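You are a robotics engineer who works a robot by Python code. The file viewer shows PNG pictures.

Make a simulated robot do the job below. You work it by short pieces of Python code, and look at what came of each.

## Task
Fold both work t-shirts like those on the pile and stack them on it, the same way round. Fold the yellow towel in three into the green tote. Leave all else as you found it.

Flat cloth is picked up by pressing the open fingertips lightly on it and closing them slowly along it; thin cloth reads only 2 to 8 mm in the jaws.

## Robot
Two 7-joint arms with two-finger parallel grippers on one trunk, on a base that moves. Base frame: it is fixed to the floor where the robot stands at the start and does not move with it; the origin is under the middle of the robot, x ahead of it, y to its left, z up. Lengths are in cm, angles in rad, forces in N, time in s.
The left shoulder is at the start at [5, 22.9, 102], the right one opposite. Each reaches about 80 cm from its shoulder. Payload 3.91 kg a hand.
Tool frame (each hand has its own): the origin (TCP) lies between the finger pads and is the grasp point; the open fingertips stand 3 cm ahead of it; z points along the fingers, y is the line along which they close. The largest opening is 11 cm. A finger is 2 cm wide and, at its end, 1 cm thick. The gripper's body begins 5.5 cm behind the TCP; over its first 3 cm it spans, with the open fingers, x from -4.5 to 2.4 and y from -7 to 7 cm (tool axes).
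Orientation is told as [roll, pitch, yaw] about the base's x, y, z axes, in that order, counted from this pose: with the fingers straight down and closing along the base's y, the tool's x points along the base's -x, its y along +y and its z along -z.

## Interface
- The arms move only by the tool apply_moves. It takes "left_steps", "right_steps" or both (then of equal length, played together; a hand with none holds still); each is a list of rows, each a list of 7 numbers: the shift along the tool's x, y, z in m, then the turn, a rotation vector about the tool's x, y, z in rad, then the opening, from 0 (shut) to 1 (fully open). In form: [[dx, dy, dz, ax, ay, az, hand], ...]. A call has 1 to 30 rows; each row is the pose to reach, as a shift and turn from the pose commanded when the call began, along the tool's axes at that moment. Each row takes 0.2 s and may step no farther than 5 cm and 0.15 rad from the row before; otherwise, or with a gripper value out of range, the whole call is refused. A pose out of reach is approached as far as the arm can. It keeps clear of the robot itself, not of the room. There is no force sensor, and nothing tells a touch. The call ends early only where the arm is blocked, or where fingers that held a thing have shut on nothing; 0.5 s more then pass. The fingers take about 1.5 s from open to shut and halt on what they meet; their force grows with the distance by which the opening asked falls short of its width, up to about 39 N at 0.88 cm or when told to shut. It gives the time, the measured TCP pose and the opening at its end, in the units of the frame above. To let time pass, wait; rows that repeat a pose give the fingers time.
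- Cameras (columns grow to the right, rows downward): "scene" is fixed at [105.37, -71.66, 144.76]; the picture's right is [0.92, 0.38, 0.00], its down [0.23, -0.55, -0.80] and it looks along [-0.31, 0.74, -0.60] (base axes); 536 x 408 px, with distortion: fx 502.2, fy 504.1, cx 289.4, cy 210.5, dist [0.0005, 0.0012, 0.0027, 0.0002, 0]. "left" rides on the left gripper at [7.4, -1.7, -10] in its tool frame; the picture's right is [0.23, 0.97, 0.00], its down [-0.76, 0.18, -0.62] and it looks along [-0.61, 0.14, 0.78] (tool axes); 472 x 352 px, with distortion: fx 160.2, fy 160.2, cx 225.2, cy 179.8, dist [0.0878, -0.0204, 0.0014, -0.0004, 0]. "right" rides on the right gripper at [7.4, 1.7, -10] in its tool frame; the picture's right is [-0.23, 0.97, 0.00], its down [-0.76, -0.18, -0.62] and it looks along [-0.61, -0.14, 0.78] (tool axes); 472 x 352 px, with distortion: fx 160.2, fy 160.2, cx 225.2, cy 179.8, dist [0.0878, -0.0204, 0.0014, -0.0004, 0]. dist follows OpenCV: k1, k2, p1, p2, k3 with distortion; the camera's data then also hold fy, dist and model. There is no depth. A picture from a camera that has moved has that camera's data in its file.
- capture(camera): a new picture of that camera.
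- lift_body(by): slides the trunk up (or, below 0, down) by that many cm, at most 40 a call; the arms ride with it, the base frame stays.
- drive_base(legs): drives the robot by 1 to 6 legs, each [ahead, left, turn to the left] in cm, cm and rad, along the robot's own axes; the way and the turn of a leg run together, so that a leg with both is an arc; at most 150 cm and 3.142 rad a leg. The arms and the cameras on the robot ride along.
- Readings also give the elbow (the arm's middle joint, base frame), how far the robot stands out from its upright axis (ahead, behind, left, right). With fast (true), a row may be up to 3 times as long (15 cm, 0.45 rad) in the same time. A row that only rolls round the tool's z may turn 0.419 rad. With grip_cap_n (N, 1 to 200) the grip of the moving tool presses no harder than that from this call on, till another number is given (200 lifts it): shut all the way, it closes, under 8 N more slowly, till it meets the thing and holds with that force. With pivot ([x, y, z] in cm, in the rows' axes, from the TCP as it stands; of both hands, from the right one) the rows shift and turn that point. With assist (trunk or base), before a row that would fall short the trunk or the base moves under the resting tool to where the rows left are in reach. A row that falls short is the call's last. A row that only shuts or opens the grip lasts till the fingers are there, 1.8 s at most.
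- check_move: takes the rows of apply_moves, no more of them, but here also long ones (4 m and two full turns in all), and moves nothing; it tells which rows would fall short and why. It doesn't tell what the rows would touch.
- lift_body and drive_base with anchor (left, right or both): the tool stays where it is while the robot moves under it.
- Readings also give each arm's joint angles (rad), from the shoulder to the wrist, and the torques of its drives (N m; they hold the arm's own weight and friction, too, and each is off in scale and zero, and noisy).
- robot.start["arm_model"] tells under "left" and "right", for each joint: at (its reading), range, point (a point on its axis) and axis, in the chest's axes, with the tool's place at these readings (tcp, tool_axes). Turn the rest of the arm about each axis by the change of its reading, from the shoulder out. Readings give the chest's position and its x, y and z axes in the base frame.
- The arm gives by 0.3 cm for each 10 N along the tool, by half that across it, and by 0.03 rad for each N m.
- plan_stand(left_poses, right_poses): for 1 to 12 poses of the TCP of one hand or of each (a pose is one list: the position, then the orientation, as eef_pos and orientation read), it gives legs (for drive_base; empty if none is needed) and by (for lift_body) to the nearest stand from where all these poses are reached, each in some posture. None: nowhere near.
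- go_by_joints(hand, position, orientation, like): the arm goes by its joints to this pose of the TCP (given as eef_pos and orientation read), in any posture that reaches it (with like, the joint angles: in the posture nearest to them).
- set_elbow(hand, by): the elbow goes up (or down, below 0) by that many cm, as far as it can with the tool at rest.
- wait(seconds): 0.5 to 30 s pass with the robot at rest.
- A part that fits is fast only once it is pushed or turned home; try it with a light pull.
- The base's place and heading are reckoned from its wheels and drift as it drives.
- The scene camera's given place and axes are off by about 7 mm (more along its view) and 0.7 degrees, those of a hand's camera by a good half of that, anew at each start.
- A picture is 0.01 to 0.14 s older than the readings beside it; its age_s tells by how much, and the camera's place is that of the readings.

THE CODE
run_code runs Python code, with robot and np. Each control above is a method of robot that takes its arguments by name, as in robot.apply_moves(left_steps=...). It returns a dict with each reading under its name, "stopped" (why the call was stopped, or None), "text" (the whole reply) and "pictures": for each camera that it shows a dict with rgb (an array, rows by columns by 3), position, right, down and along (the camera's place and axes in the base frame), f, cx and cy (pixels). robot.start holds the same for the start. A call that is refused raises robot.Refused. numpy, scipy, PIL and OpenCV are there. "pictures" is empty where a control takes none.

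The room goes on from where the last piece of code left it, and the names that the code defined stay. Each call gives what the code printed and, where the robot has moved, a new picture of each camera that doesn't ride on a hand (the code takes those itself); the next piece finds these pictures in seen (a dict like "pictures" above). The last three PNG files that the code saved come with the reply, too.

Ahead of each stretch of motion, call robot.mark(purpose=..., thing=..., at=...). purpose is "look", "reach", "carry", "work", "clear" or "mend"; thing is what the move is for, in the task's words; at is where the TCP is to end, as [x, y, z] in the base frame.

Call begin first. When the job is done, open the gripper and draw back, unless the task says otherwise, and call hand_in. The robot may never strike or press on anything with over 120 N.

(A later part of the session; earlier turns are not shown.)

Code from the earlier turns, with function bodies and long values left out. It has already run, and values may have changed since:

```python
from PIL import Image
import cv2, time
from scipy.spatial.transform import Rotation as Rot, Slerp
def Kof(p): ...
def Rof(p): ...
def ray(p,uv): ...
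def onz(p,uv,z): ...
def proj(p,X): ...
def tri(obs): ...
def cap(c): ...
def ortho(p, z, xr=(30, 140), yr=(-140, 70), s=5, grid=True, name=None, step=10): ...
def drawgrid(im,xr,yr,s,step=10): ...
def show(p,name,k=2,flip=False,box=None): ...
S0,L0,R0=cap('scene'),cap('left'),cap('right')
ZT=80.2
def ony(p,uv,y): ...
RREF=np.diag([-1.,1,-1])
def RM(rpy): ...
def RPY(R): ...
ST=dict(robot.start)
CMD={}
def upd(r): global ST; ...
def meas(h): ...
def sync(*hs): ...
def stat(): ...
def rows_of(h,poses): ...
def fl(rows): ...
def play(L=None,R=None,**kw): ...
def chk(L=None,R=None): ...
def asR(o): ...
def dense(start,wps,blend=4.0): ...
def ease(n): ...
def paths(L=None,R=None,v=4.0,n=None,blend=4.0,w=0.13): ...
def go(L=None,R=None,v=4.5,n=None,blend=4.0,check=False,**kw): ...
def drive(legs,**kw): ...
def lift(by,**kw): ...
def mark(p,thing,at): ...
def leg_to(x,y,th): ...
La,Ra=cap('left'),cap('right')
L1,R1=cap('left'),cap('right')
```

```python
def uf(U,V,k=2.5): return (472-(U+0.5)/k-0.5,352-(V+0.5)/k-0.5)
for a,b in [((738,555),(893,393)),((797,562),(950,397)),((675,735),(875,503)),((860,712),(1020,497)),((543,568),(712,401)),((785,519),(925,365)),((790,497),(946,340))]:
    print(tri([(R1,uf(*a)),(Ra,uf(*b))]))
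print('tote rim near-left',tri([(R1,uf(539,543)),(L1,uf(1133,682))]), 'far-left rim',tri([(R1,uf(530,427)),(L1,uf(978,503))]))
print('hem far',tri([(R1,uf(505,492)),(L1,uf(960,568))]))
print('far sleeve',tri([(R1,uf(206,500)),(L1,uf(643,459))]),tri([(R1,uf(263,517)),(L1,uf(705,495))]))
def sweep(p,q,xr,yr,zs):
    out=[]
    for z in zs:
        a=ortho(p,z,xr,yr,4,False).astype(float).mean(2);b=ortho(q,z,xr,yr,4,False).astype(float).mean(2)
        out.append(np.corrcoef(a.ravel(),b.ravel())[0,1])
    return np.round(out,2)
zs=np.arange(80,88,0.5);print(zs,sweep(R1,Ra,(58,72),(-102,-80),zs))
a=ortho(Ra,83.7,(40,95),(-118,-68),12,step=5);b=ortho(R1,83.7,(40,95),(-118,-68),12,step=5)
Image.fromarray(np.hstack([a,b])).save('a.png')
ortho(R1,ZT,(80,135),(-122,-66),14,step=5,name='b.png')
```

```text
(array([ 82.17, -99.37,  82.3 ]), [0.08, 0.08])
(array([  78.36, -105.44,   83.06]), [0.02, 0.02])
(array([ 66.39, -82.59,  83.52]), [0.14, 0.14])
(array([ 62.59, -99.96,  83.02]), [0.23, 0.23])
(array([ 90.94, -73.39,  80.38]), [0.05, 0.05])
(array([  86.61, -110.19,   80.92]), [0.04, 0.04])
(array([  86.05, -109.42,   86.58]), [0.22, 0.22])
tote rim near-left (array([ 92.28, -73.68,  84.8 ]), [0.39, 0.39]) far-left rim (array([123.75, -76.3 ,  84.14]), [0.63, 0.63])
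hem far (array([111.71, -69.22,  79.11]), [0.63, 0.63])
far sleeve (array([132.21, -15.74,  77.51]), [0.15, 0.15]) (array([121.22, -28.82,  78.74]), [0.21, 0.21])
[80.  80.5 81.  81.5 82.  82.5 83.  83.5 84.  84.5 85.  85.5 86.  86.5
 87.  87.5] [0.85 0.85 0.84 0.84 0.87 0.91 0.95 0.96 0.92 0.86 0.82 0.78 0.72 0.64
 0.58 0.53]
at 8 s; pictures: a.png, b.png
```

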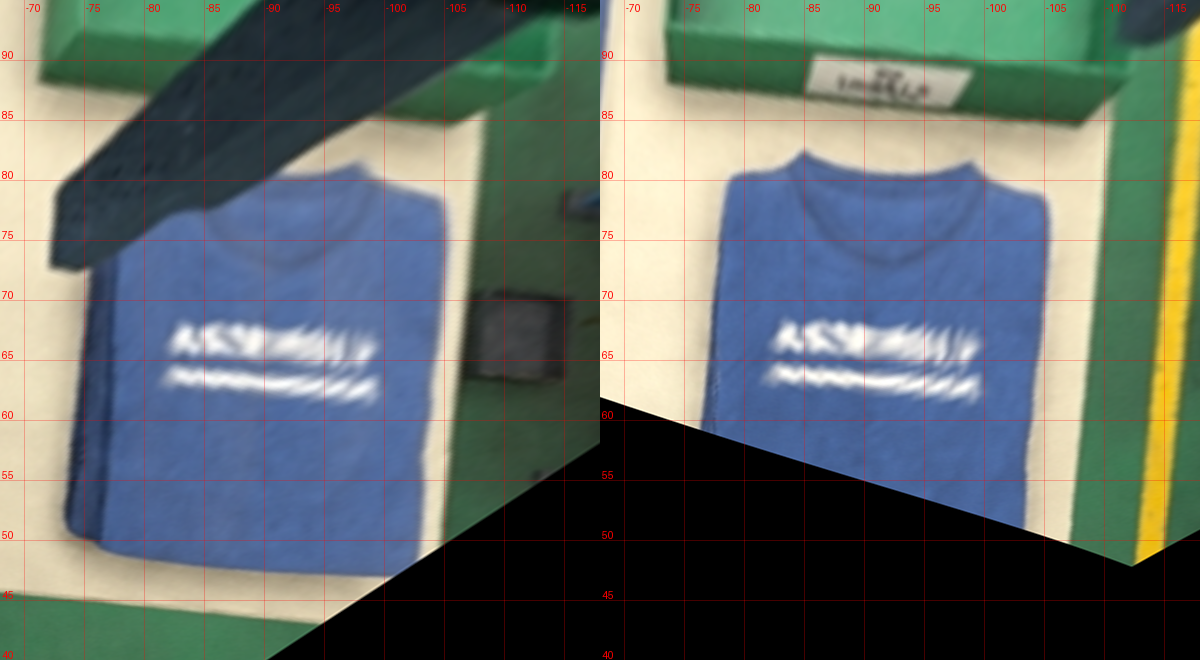

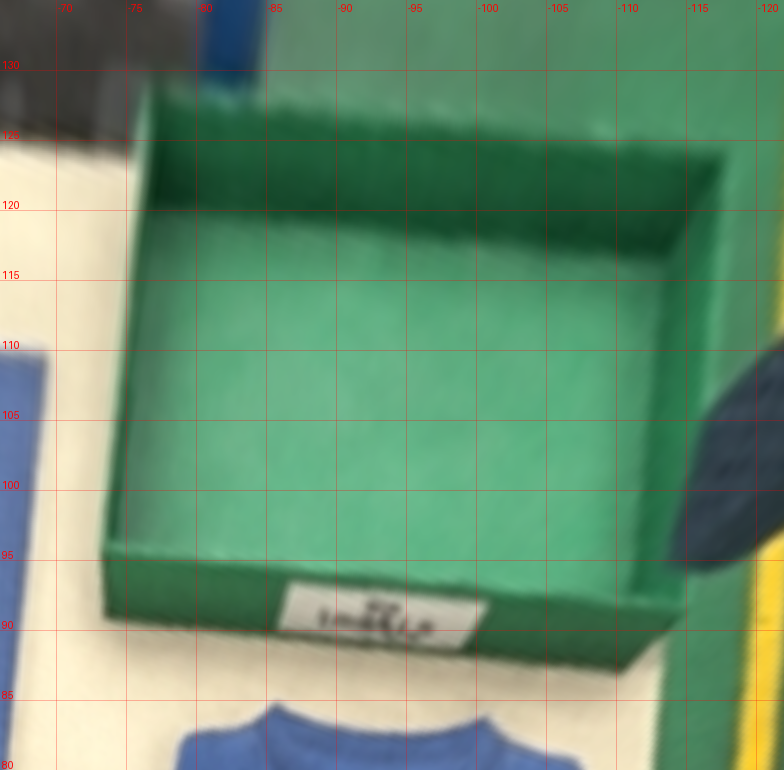

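```python
TH=-0.08
def RZ(a): return Rot.from_euler('z',a).as_matrix()
def T(u,v,z): return RZ(TH)@np.array([u,v,z],float)
def UV(p): return (np.array(p,float)@RZ(TH)).round(1)
def O(pitch=0,yaw=0,roll=0,spin=0): return RZ(TH)@RM([roll,pitch,yaw])@RZ(-spin)
def tcam(p):
    q=dict(p)
    for k in('position','right','down','along'): q[k]=RZ(TH).T@np.array(p[k],float)
    return q
def top(p,z=80.3,ur=(40,135),vr=(-75,25),s=8,name=None,step=10,grid=True): return ortho(tcam(p),z,ur,vr,s,grid,name,step)
AM=robot.start['arm_model']
def fk(h,q):
    m=AM[h];R=np.eye(3);t=np.zeros(3);pts=[];axs=[]
    for a,p,qi,q0 in zip(m['axis'],m['point'],q,m['at']):
        a=np.array(a)/np.linalg.norm(a);p=np.array(p)
        pts.append(R@p+t);axs.append(R@a)
        Ri=cv2.Rodrigues(a*(qi-q0))[0]; t=R@(p-Ri@p)+t; R=R@Ri
    Rt=np.array(m['tool_axes']).T;U,_,V=np.linalg.svd(Rt)
    return R@np.array(m['tcp'])+t,R@U@V,np.array(pts),np.array(axs)
def ik(h,p,R,q0,it=120):
    lo,hi=np.array(AM[h]['range']).T;lo=lo+0.04;hi=hi-0.04;q=np.array(q0,float)
    for i in range(it):
        x,Rx,pts,axs=fk(h,q)
        e=np.r_[p-x,25*cv2.Rodrigues(R@Rx.T)[0].ravel()]
        if np.linalg.norm(e)<0.03: break
        J=np.vstack([np.cross(axs,x-pts).T,25*axs.T]);W=np.ones(7)
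        for _ in range(3):
            Jw=J*W;dq=W*(Jw.T@np.linalg.solve(Jw@Jw.T+4*np.eye(6),e))
            b=((q<=lo+1e-6)&(dq<0))|((q>=hi-1e-6)&(dq>0))
            if not b.any():break
            W[b]=0
        q=np.clip(q+dq*min(1,0.2/max(1e-9,abs(dq).max())),lo,hi)
    return q,np.linalg.norm(e),pts
def sim(h,poses,stand=None,q=None,verbose=True):
    """stand=(u,v,rel heading,chest z)"""
    if stand is None: c=np.array(ST['chest position']);Rc=np.array(ST['chest axes']).T
    else: c=T(stand[0],stand[1],stand[3]);Rc=RZ(TH+stand[2])
    q=ST[h+'_joint angles'] if q is None else q;worst=0
    for p,R,*_ in poses:
        q,e,pts=ik(h,Rc.T@(np.array(p)-c),Rc.T@R,q);worst=max(worst,e)
        if verbose: print(h[0],UV(p),'err %.1f'%e,q.round(2),'elb',UV(Rc@pts[3]+c))
    return worst
print(UV(ST['chest position']))
im=[top(p,s=6) for p in (S0,La,L1,Ra,R1)]
Image.fromarray(np.vstack([np.hstack(im[:2]),np.hstack(im[2:4])])).save('a.png')
sim('left',[(T(57,-8,83),O()),(T(48,-8,88),O()),(T(42,-8,92),O()),(T(38,-8,92),O()),(T(56,-8,102),O()),(T(78,-8,85),O(0.5))])
sim('right',[(T(68,-56,83),O()),(T(48,-56,88),O()),(T(56,-56,92),O()),(T(67,-56,85),O(0.5))])
```

```text
[ 23.3 -29.9 115.9]
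l [57. -8. 83.] err 0.0 [ 1.59  0.95 -2.12  2.17  1.26 -1.13  1.28] elb [ 47.6  17.3 115.3]
l [48. -8. 88.] err 1.7 [ 1.63  1.09 -2.08  2.47  1.26 -1.28  1.41] elb [ 43.9  19.8 115.9]
l [42. -8. 92.] err 7.3 [ 1.55  1.11 -1.87  2.47  1.49 -1.43  1.36] elb [ 43.7  19.9 115. ]
l [38. -8. 92.] err 10.3 [ 1.3   1.1  -1.67  2.47  1.47 -1.53  1.38] elb [ 43.4  19.7 111.5]
l [ 56.  -8. 102.] err 0.0 [ 1.62  1.08 -1.42  2.31  1.72 -1.7   1.24] elb [ 44.4  19.5 117. ]
l [78. -8. 85.] err 0.0 [ 1.35  0.17 -1.63  0.39  1.69 -1.81  0.22] elb [ 58.2  -3.5 108.9]
r [ 68. -56.  83.] err 0.0 [ 1.65  0.86 -2.13  1.75 -1.61  1.07 -2.25] elb [ 49.9 -75.2 116.5]
r [ 48. -56.  88.] err 1.6 [ 1.85  1.28 -2.32  2.47 -1.87  1.22 -1.92] elb [ 38.9 -82.  117.5]
r [ 56. -56.  92.] err 0.0 [ 1.96  1.17 -2.2   2.31 -1.64  1.27 -2.03] elb [ 41.4 -80.7 120. ]
r [ 67. -56.  85.] err 0.0 [ 1.63  0.65 -2.15  1.36 -1.1   1.46 -2.59] elb [ 54.1 -70.2 116.3]
at 8 s; pictures: a.png
```

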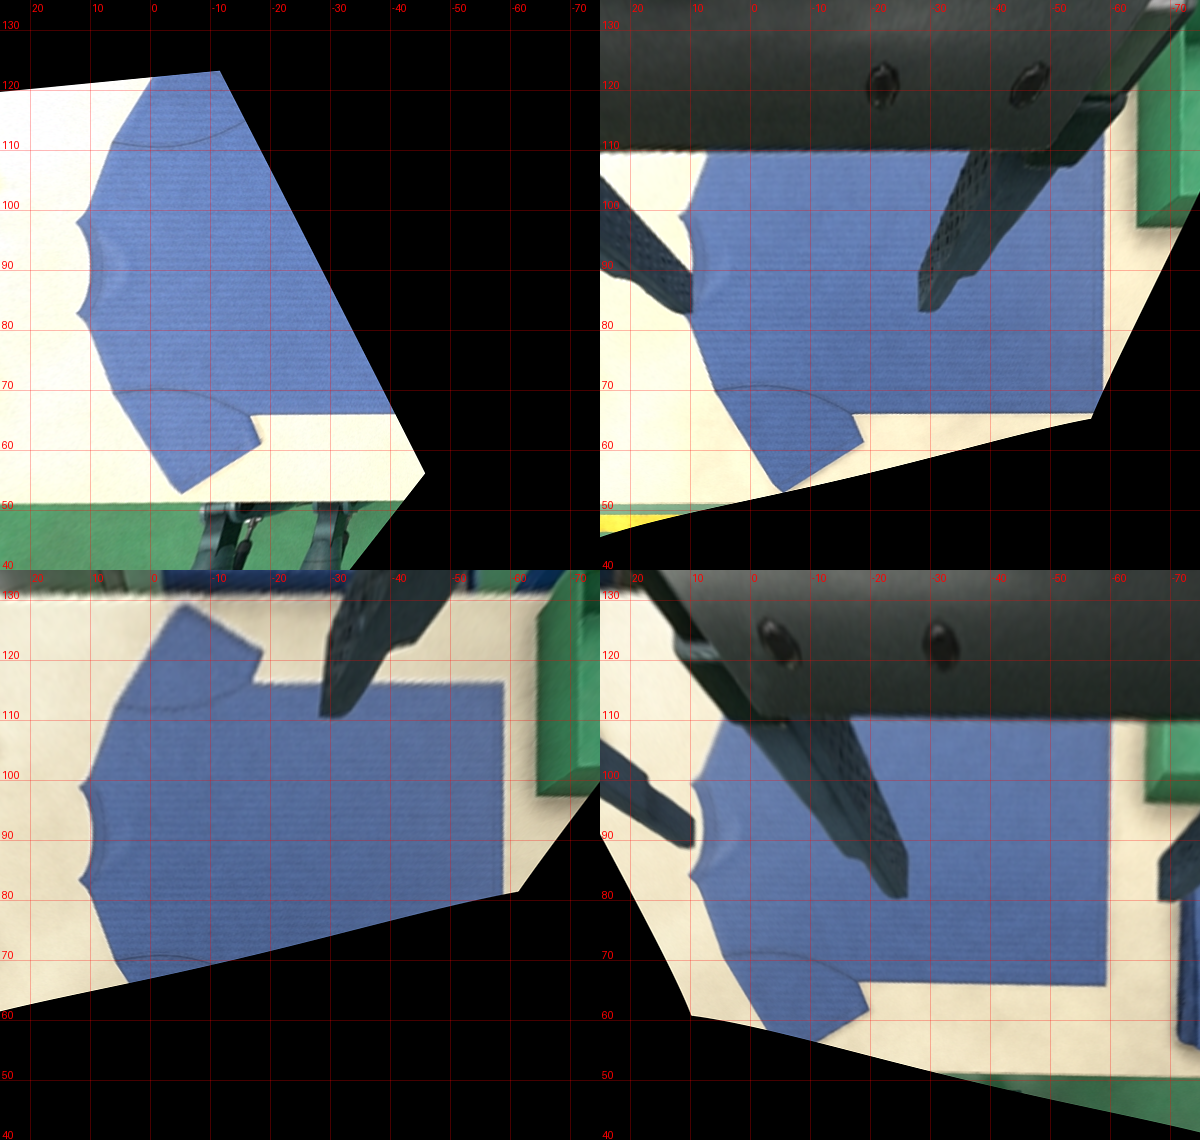

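```python
def W(u,v,z,R,g):
    """waypoint by the fingertip point, table frame"""
    return (T(u,v,z)-3*R[:,2],R,g)
def tip(h,cmd=False):
    p,R=(CMD[h][:2] if cmd else meas(h)); return ((p+3*R[:,2])@RZ(TH)).round(2)
def force(h,tau0,tau1):
    x,Rx,pts,axs=fk(h,ST[h+'_joint angles']);J=np.cross(axs,x-pts)/100
    return -np.linalg.lstsq(J,np.array(tau1)-np.array(tau0),rcond=None)[0]
def markT(p,thing,w): mark(p,thing,w[0])
sync()
Lw=[W(57.3,-6.8,84,O(-0.45),0.45)];Rw=[W(68.2,-55.8,84,O(-0.45),0.45)]
go(L=Lw,R=Rw,check=True)
markT('reach','blue work t-shirt',Lw[0])
go(L=Lw,R=Rw)
stat();print(tip('left'),tip('right'))
L2,R2=cap('left'),cap('right')
a=top(L2,80.3,(48,72),(-22,8),20,step=2);b=top(R2,80.3,(58,82),(-70,-40),20,step=2)
Image.fromarray(np.hstack([a,b])).save('a.png')
show(L2,'b.png',flip=True)
```

```text
every row is in reach
left [55.2, -11.22, 86.69] [0.001, -0.447, -0.077] w 4.98 elb [43.8, 17.21, 114.7] q [1.566, 1.15, -2.162, 2.503, 0.595, -1.211, 1.607]
right [62.26, -60.89, 86.7] [0.003, -0.45, -0.078] w 4.98 elb [38.41, -82.5, 116.79] q [1.693, 1.07, -2.159, 2.142, -2.279, 0.979, -1.792]
t 10.7 base [21.1, -31.48, -0.076] chest [20.82, -31.71, 115.93] stopped None
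[57.22 -6.77 83.98] [ 68.23 -55.71  84.  ]
at 11 s; pictures: scene, a.png, b.png
```

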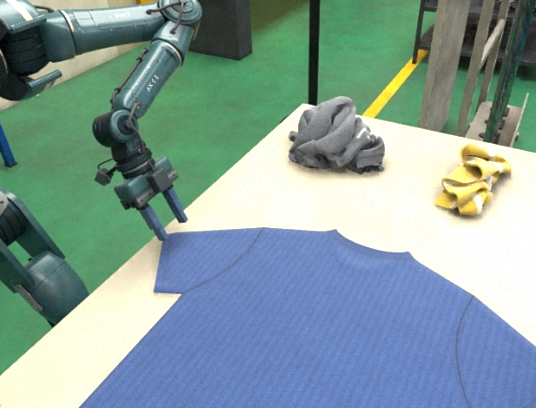

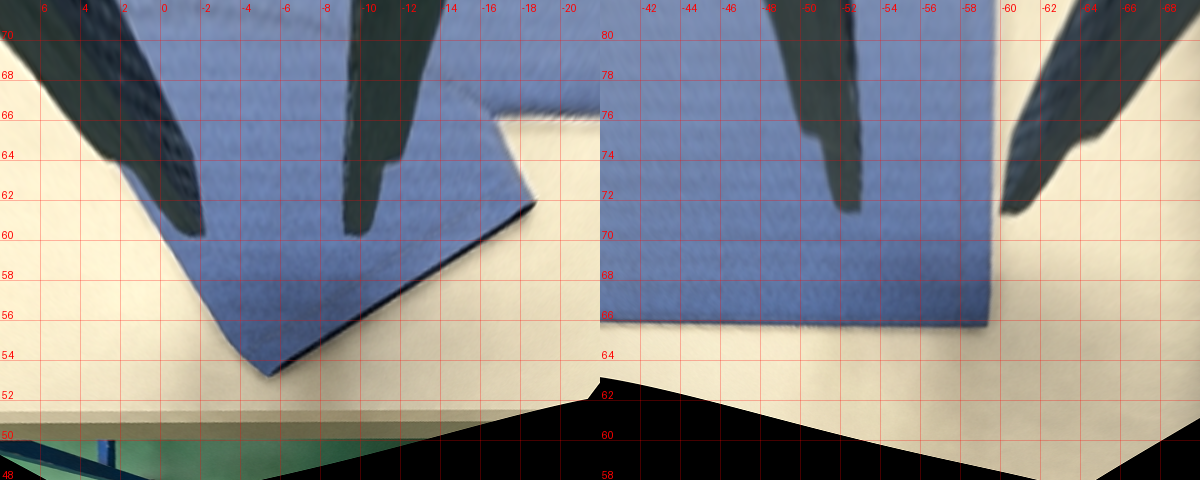

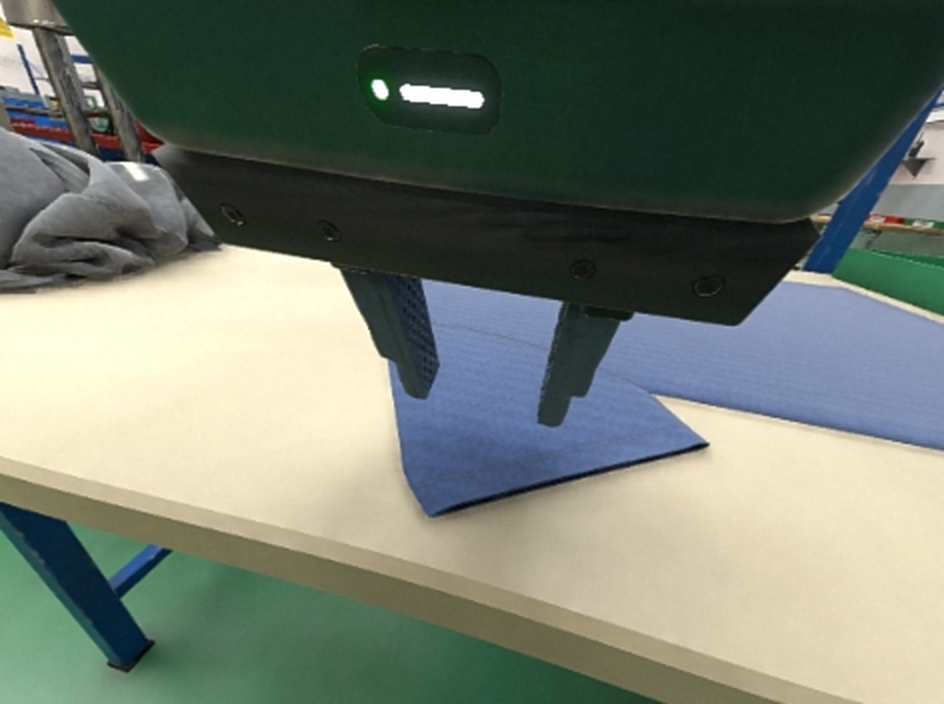

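```python
sync()
markT('reach','blue work t-shirt',W(57.3,-6.8,80.3,O(-0.45),0.45))
go(L=[W(57.3,-6.8,81.2,O(-0.45),0.45)],R=[W(67.9,-55.8,81.2,O(-0.45),0.45)],n=3)
t0={h:ST[h+'_joint torques'] for h in('left','right')}
print(tip('left'),tip('right'))
for z in (80.7,80.3):
    go(L=[W(57.3,-6.8,z,O(-0.45),0.45)],R=[W(67.9,-55.8,z,O(-0.45),0.45)],n=1)
    print(z,[(tip(h),force(h,t0[h],ST[h+'_joint torques']).round(1)) for h in t0])
L3,R3=cap('left'),cap('right')
show(L3,'a.png',k=4,flip=True,box=(130,70,350,230));show(R3,'b.png',k=4,flip=True,box=(120,70,340,230))
```

```text
[57.29 -6.77 81.19] [ 67.92 -55.83  81.22]
80.7 [(array([57.32, -6.86, 80.88]), array([ 1.1, -0.6,  2.4])), (array([ 67.92, -55.88,  80.74]), array([-1.7, -1. ,  1.6]))]
80.3 [(array([57.32, -6.87, 80.86]), array([ 0.2,  0.5, 11. ])), (array([ 67.93, -55.85,  80.59]), array([-1.2, -2.8,  6.5]))]
at 13 s; pictures: scene, a.png, b.png
```

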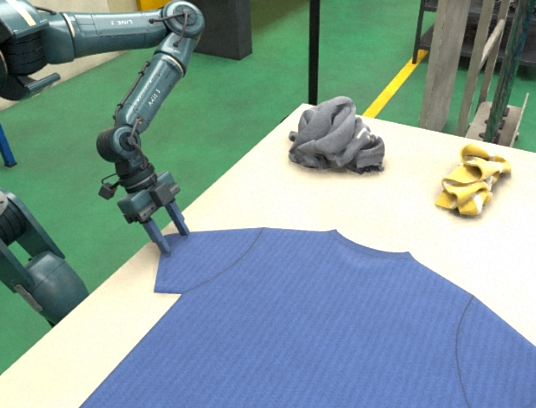

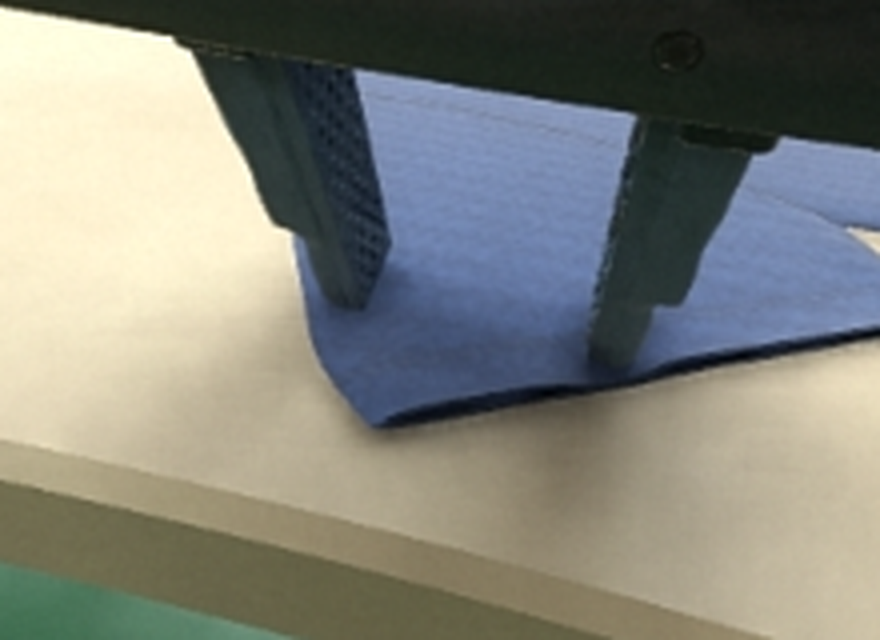

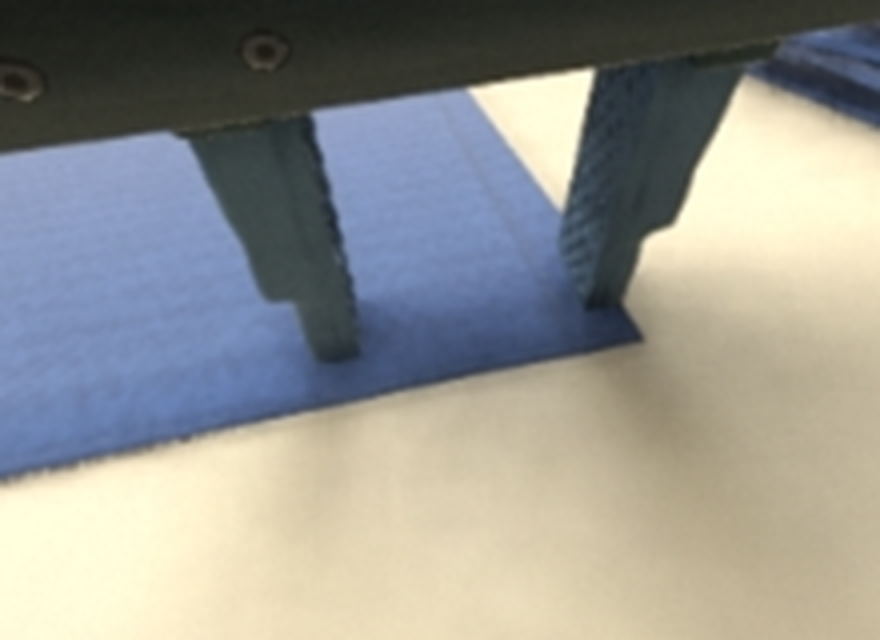

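```python
def closing(h,n=5,dz=0,g1=0):
    p,R,g=CMD[h]; return [(p+np.array([0,0,dz]),R,g+(g1-g)*(i+1)/n) for i in range(n)]
markT('work','blue work t-shirt',CMD['left'])
play(L=closing('left',dz=0.25),R=closing('right'))
stat();print(tip('left'),tip('right'))
def zoomh(name='a.png',hs=('left','right'),k=3):
    out=[];P={}
    for h in hs:
        p=cap(h);P[h]=p
        im=Image.fromarray(p['rgb']).crop((130,50,350,220));out.append(np.array(im.resize((220*k,170*k),Image.LANCZOS).rotate(180)))
    Image.fromarray(np.hstack(out)).save(name);return P
_=zoomh()
```

```text
left [55.35, -11.34, 83.59] [-0.003, -0.455, -0.078] w 0.38 elb [44.51, 16.58, 113.11] q [1.459, 1.114, -2.173, 2.436, 0.475, -1.168, 1.651]
right [61.96, -60.94, 83.27] [-0.006, -0.461, -0.08] w 0.34 elb [39.22, -82.01, 115.1] q [1.59, 1.037, -2.164, 2.1, -2.405, 0.946, -1.714]
t 21.0 base [21.1, -31.48, -0.076] chest [20.75, -31.71, 115.91] stopped None
[57.4  -6.89 80.9 ] [ 67.97 -55.81  80.58]
at 21 s; pictures: scene, a.png
```

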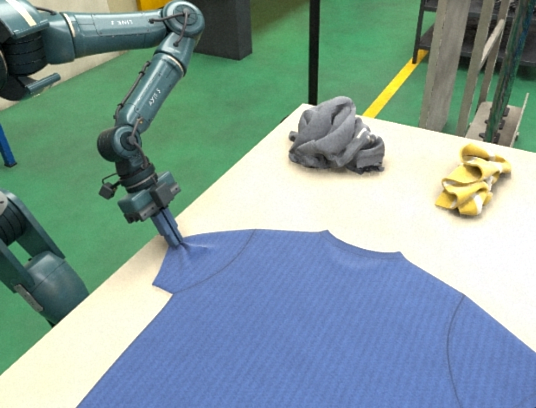

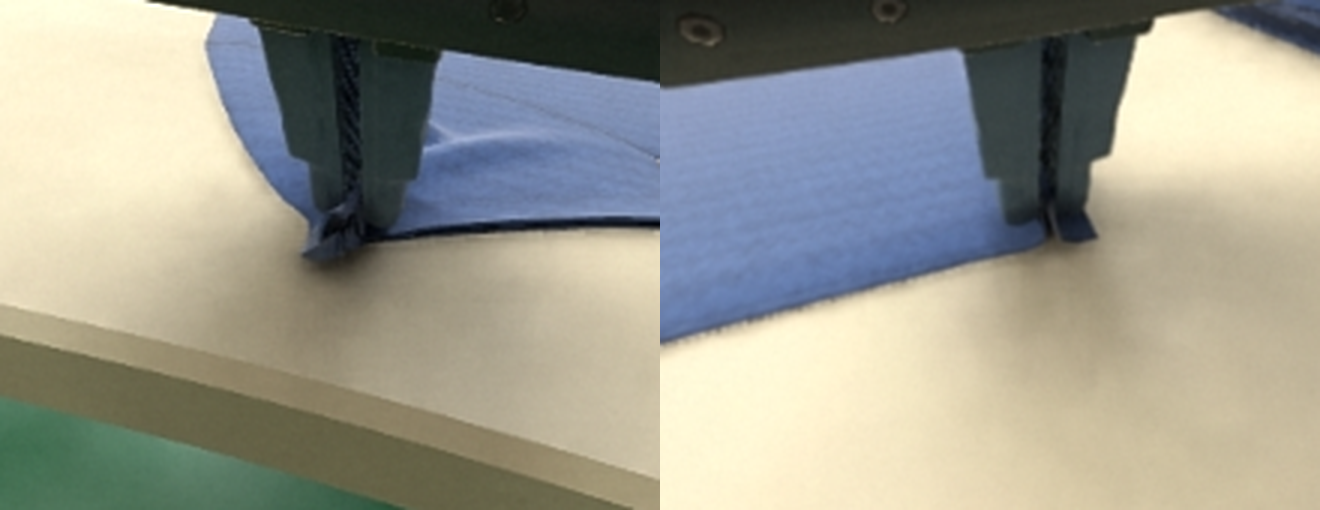

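```python
Lw=[W(56.5,-6.8,83,O(-0.35),0),W(52,-6.8,84.5,O(-0.05),0)];Rw=[W(67.1,-55.8,83,O(-0.35),0),W(62.6,-55.8,84.5,O(-0.05),0)]
mark('work','blue work t-shirt',T(36,-6.8,87.5))
go(L=Lw,R=Rw,n=6,blend=2)
print(ST['left_gripper_width'],ST['right_gripper_width'])
drive([[-16,0,0]])
stat();print(tip('left'),tip('right'))
P=zoomh();S=cap('scene')
top(S,80.5,(30,120),(-50,30),8,'b.png')
```

```text
0.36 0.34
left [35.28, -9.68, 87.54] [0.0, -0.052, -0.079] w 0.36 elb [28.32, 18.21, 116.09] q [1.648, 1.14, -2.086, 2.445, 1.187, -1.255, 1.361]
right [42.02, -59.37, 87.55] [0.0, -0.058, -0.077] w 0.34 elb [23.21, -80.89, 117.5] q [1.714, 1.049, -2.073, 2.072, -1.747, 1.176, -2.091]
t 24.3 base [5.36, -30.69, -0.077] chest [4.95, -30.49, 115.98] stopped None
[36.1  -6.83 84.54] [ 46.8  -55.82  84.56]
at 25 s; pictures: scene, a.png, b.png
```

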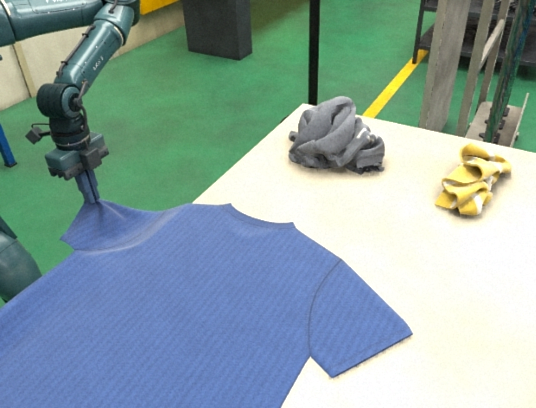

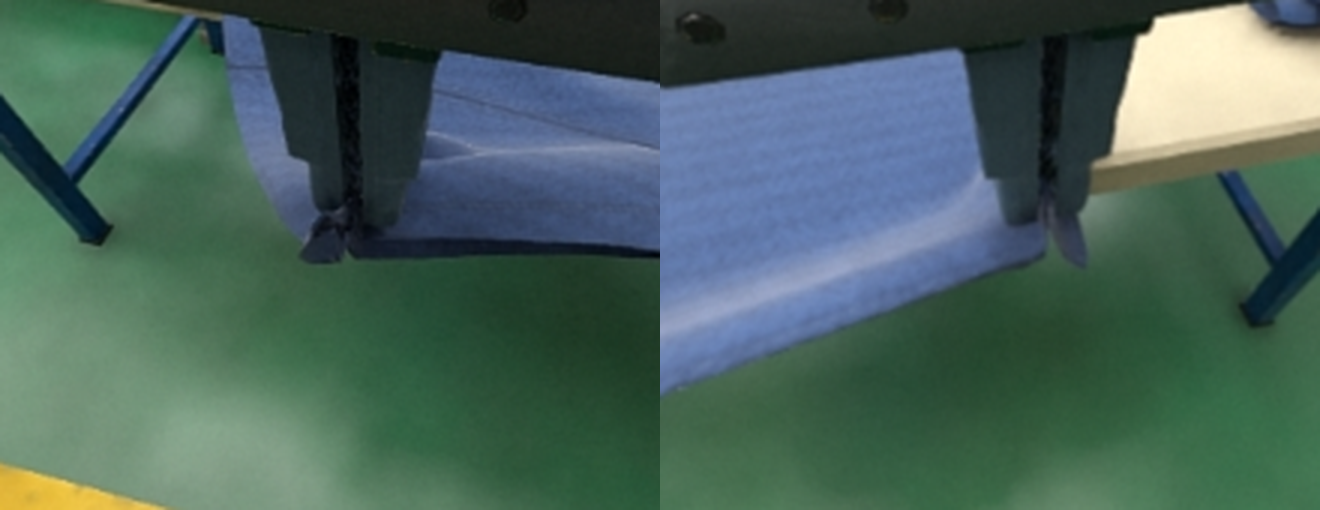

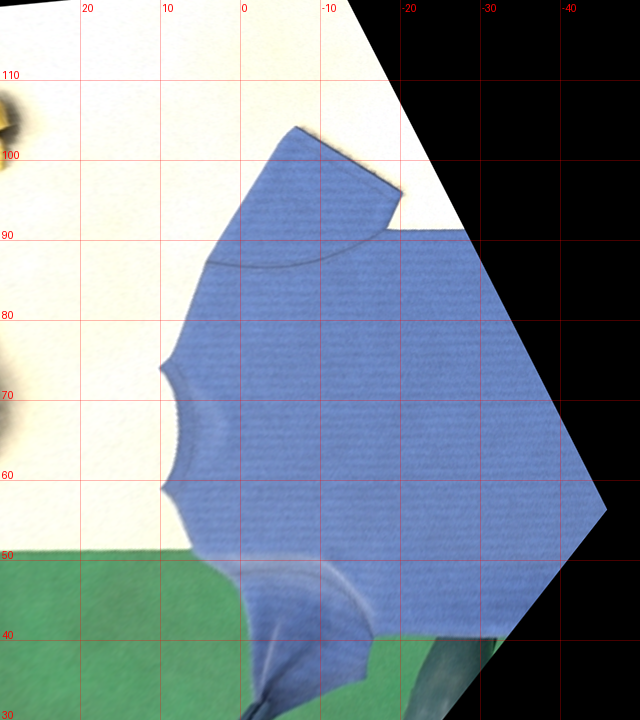

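```python
def arc(uf,r,v,a0,a1,p0,p1,g=0,n=5,z0=80.8,kz=1.0):
    return [W(uf-r*np.cos(a),v,z0+kz*r*np.sin(a),O(p),g) for a,p in zip(np.linspace(a0,a1,n+1)[1:],np.linspace(p0,p1,n+1)[1:])]
Lw=arc(52.8,17.8,-6.8,0.22,np.pi/2,-0.05,0.4);Rw=arc(52.8,8.2,-55.8,0.55,np.pi/2,-0.05,0.4)
markT('work','blue work t-shirt',Lw[-1])
go(L=Lw,R=Rw,check=True)
go(L=Lw,R=Rw,v=3.5,blend=1)
r=drive([[20.5,0,0]],anchor='both')
stat();print(tip('left'),tip('right'),UV(ST['chest position']))
P=zoomh();S=cap('scene')
top(S,80.5,(30,120),(-50,30),8,'b.png')
show(P['right'],'c.png',flip=True)
```

```text
every row is in reach
left [53.65, -10.98, 101.38] [0.003, 0.398, -0.072] w 0.36 elb [49.29, 15.99, 120.91] q [1.915, 1.1, -1.847, 2.292, 2.073, -1.656, 1.164]
right [49.99, -59.92, 91.68] [-0.003, 0.403, -0.075] w 0.34 elb [41.01, -84.0, 117.9] q [1.772, 1.166, -2.065, 2.265, -1.351, 1.484, -2.105]
t 32.3 base [25.9, -32.16, -0.073] chest [25.84, -32.11, 116.08] stopped None
[53.19 -6.66 98.61] [ 53.44 -55.75  88.92] [ 28.3 -29.9 116.1]
at 33 s; pictures: scene, a.png, b.png, c.png
```

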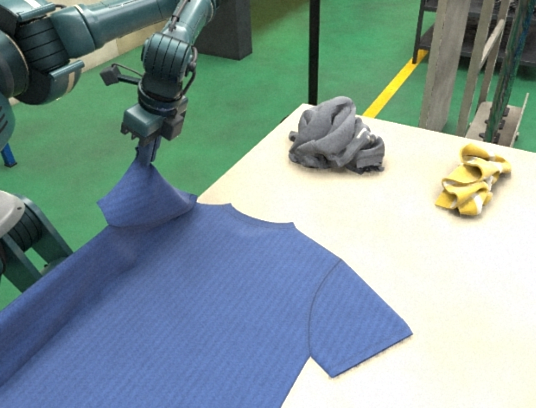

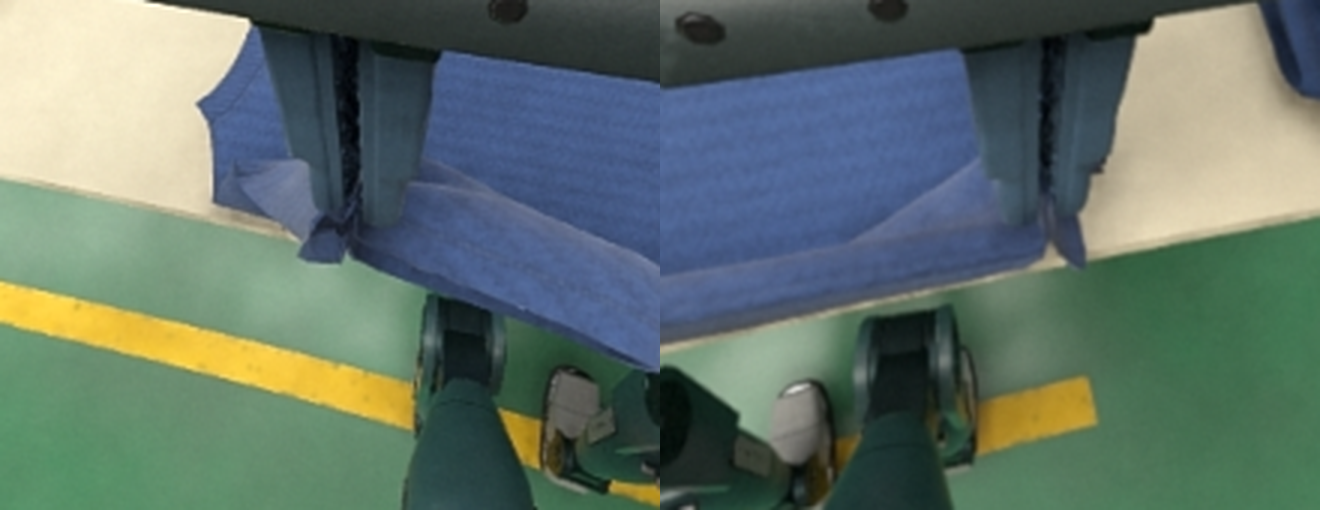

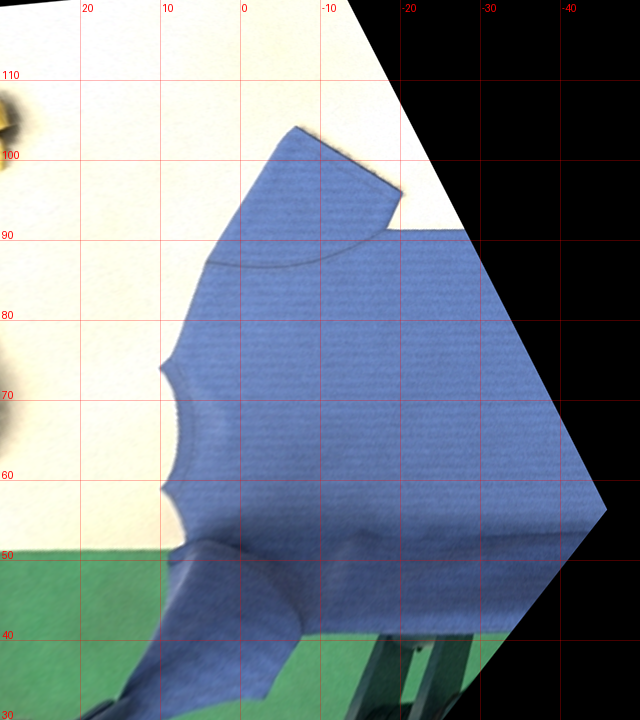

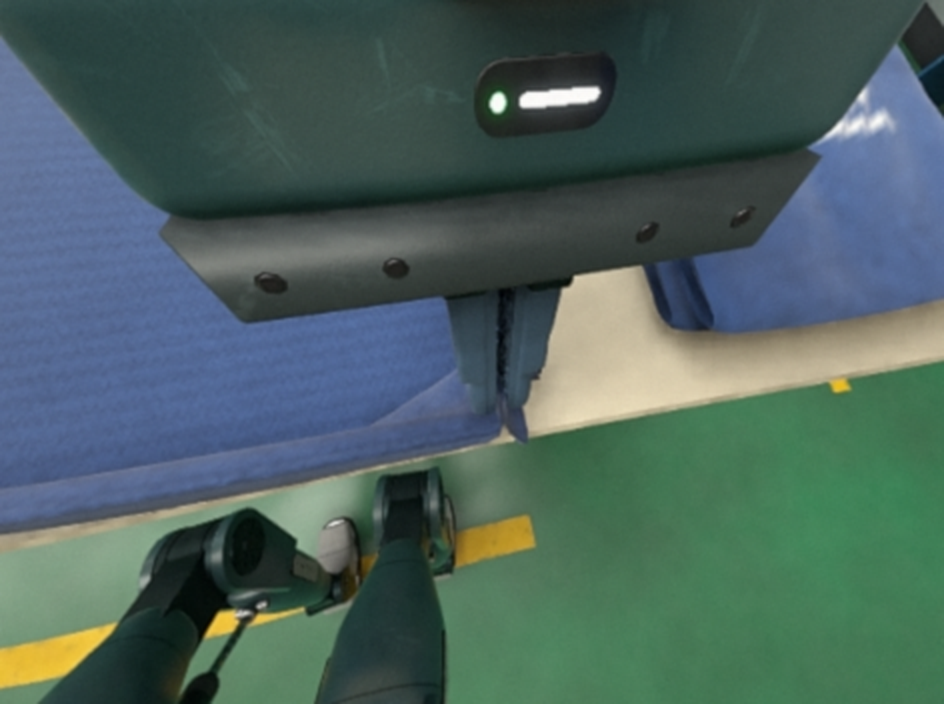

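```python
Lw=arc(52.8,18.3,-6.8,np.pi/2,np.pi-0.14,0.4,0.75,kz=0.95);Rw=arc(52.8,8.6,-55.8,np.pi/2,np.pi-0.28,0.4,0.8,kz=0.95)
r=go(L=Lw,R=Rw,check=True)
if 'every row' in r['text']:
    markT('work','blue work t-shirt',Lw[-1])
    go(L=Lw,R=Rw,v=3.5,blend=1)
    stat();print(tip('left'),tip('right'))
    P=zoomh();S=cap('scene')
    top(S,81,(40,110),(-50,30),10,'b.png',step=5)
    top(P['right'],81,(40,80),(-70,-10),14,'c.png',step=5)
```

```text
every row is in reach
left [72.15, -12.61, 85.38] [0.002, 0.751, -0.079] w 0.36 elb [61.59, 0.41, 111.7] q [1.445, 0.456, -1.962, 1.005, 2.08, -1.799, 0.49]
right [58.48, -60.62, 85.2] [0.002, 0.798, -0.079] w 0.34 elb [51.31, -76.99, 114.01] q [1.525, 0.761, -2.08, 1.532, -1.049, 1.641, -2.484]
t 34.8 base [25.9, -32.16, -0.073] chest [25.81, -32.08, 116.01] stopped None
[70.88 -6.8  83.19] [ 60.99 -55.75  83.11]
at 35 s; pictures: scene, a.png, b.png, c.png
```

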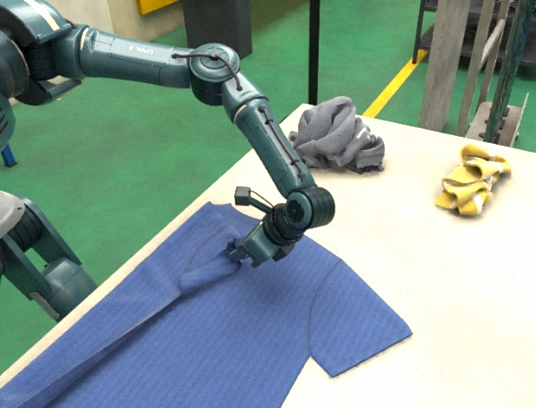

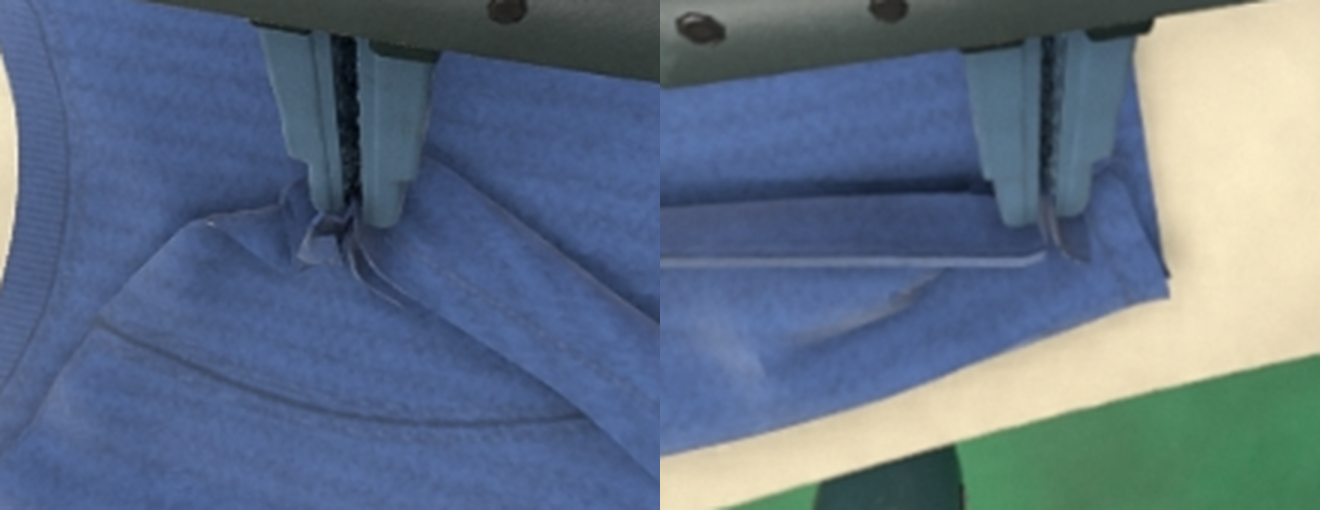

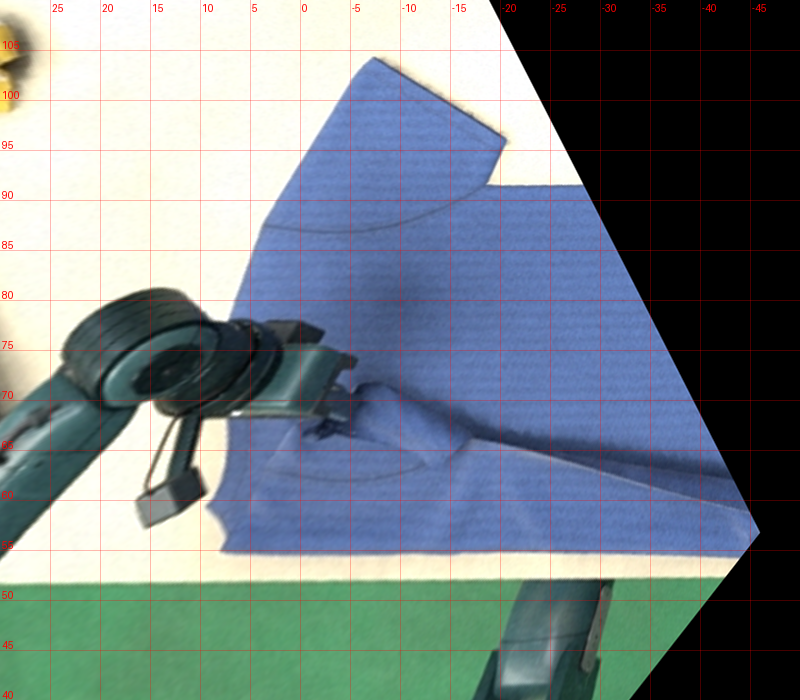

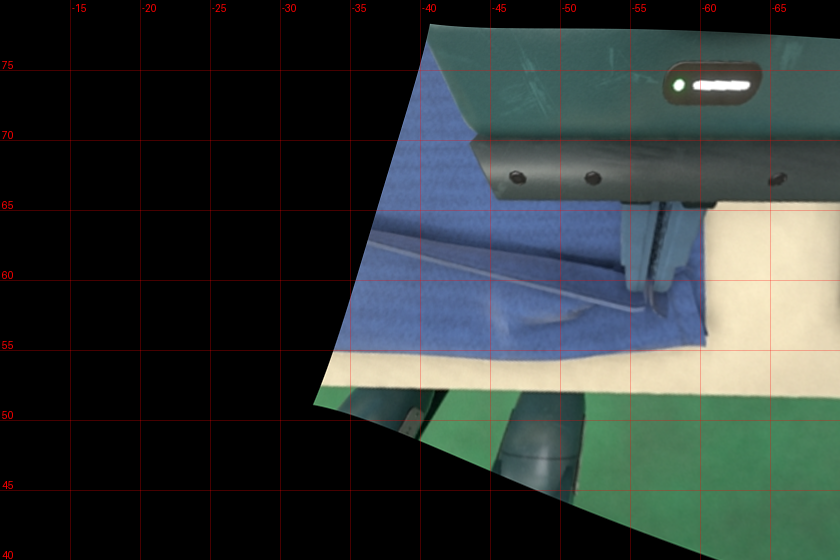

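```python
Lw=[W(69.3,-6.8,83.6,O(0.85),0)];Rw=[W(59.4,-55.8,83.6,O(0.95),0)]
markT('work','blue work t-shirt',Lw[-1])
go(L=Lw,R=Rw,n=3)
markT('clear','blue work t-shirt',Lw[-1])
play(L=closing('left',1,g1=0.4),R=closing('right',1,g1=0.4))
stat();print(tip('left'),tip('right'))
P=zoomh();S=cap('scene')
top(S,81,(40,110),(-50,30),10,'b.png',step=5)
```

```text
left [70.72, -12.52, 85.57] [0.002, 0.852, -0.08] w 4.37 elb [61.51, 0.1, 110.91] q [1.419, 0.447, -1.957, 0.986, 2.115, -1.874, 0.492]
right [57.19, -60.52, 85.35] [-0.007, 0.953, -0.086] w 4.35 elb [52.01, -76.21, 112.81] q [1.478, 0.724, -2.084, 1.463, -0.97, 1.747, -2.505]
t 37.5 base [25.9, -32.16, -0.073] chest [25.84, -32.08, 116.0] stopped None
[69.24 -6.82 83.59] [ 59.4  -55.76  83.61]
at 38 s; pictures: scene, a.png, b.png
```

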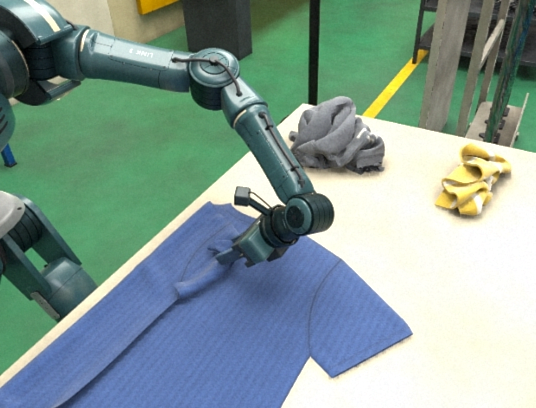

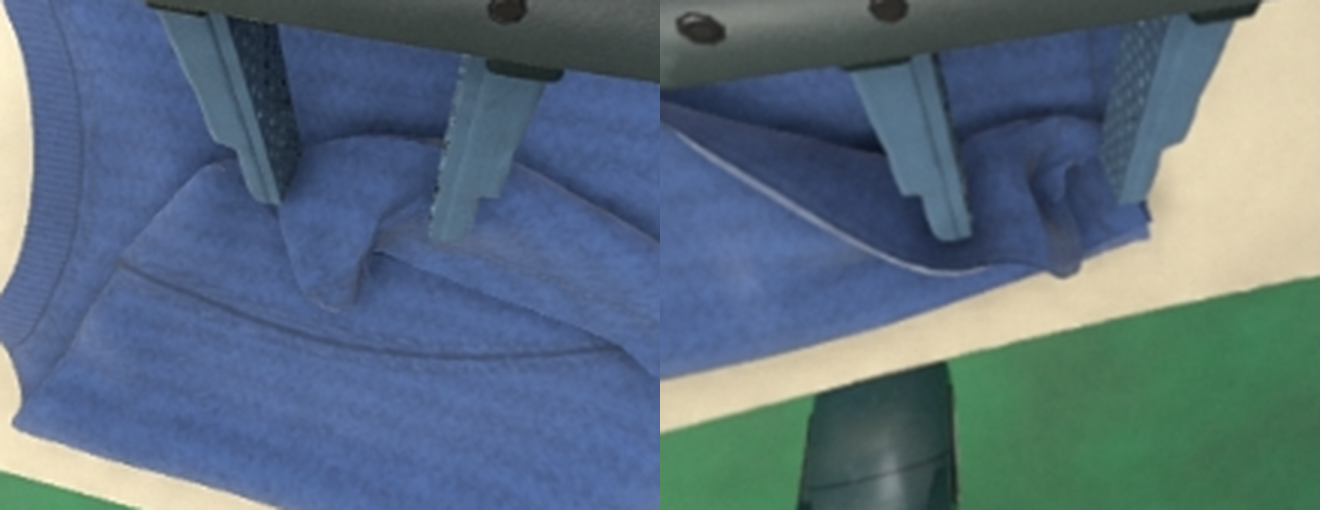

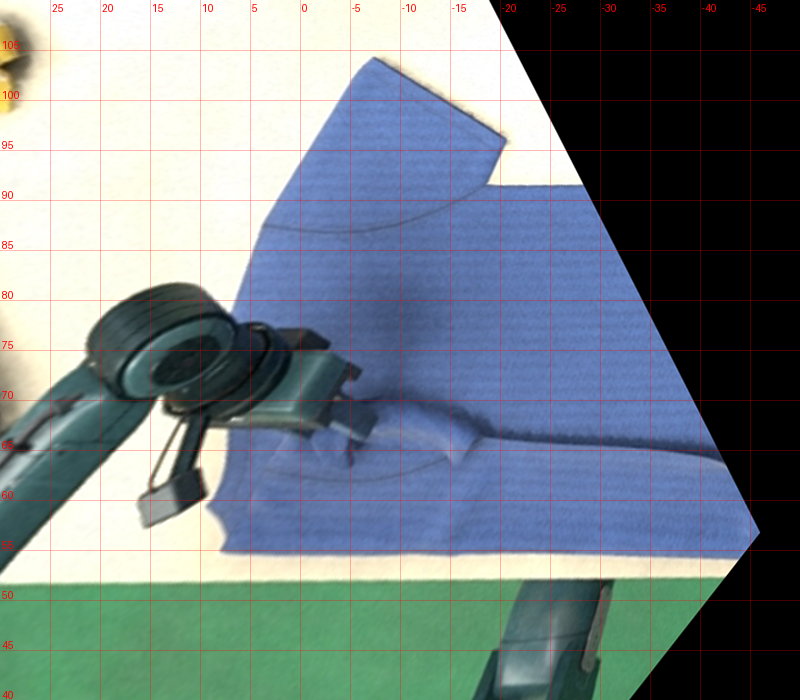

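```python
a=top(P['left'],81.8,(50,78),(-22,10),20,step=2);b=top(P['right'],81.8,(46,74),(-66,-36),20,step=2)
Image.fromarray(np.hstack([a,b])).save('a.png')
show(S,'b.png',k=5,box=(130,190,310,340))
show(cap('right'),'c.png',k=5,flip=True,box=(150,70,380,240))
```

```text
at 38 s; pictures: a.png, b.png, c.png
```

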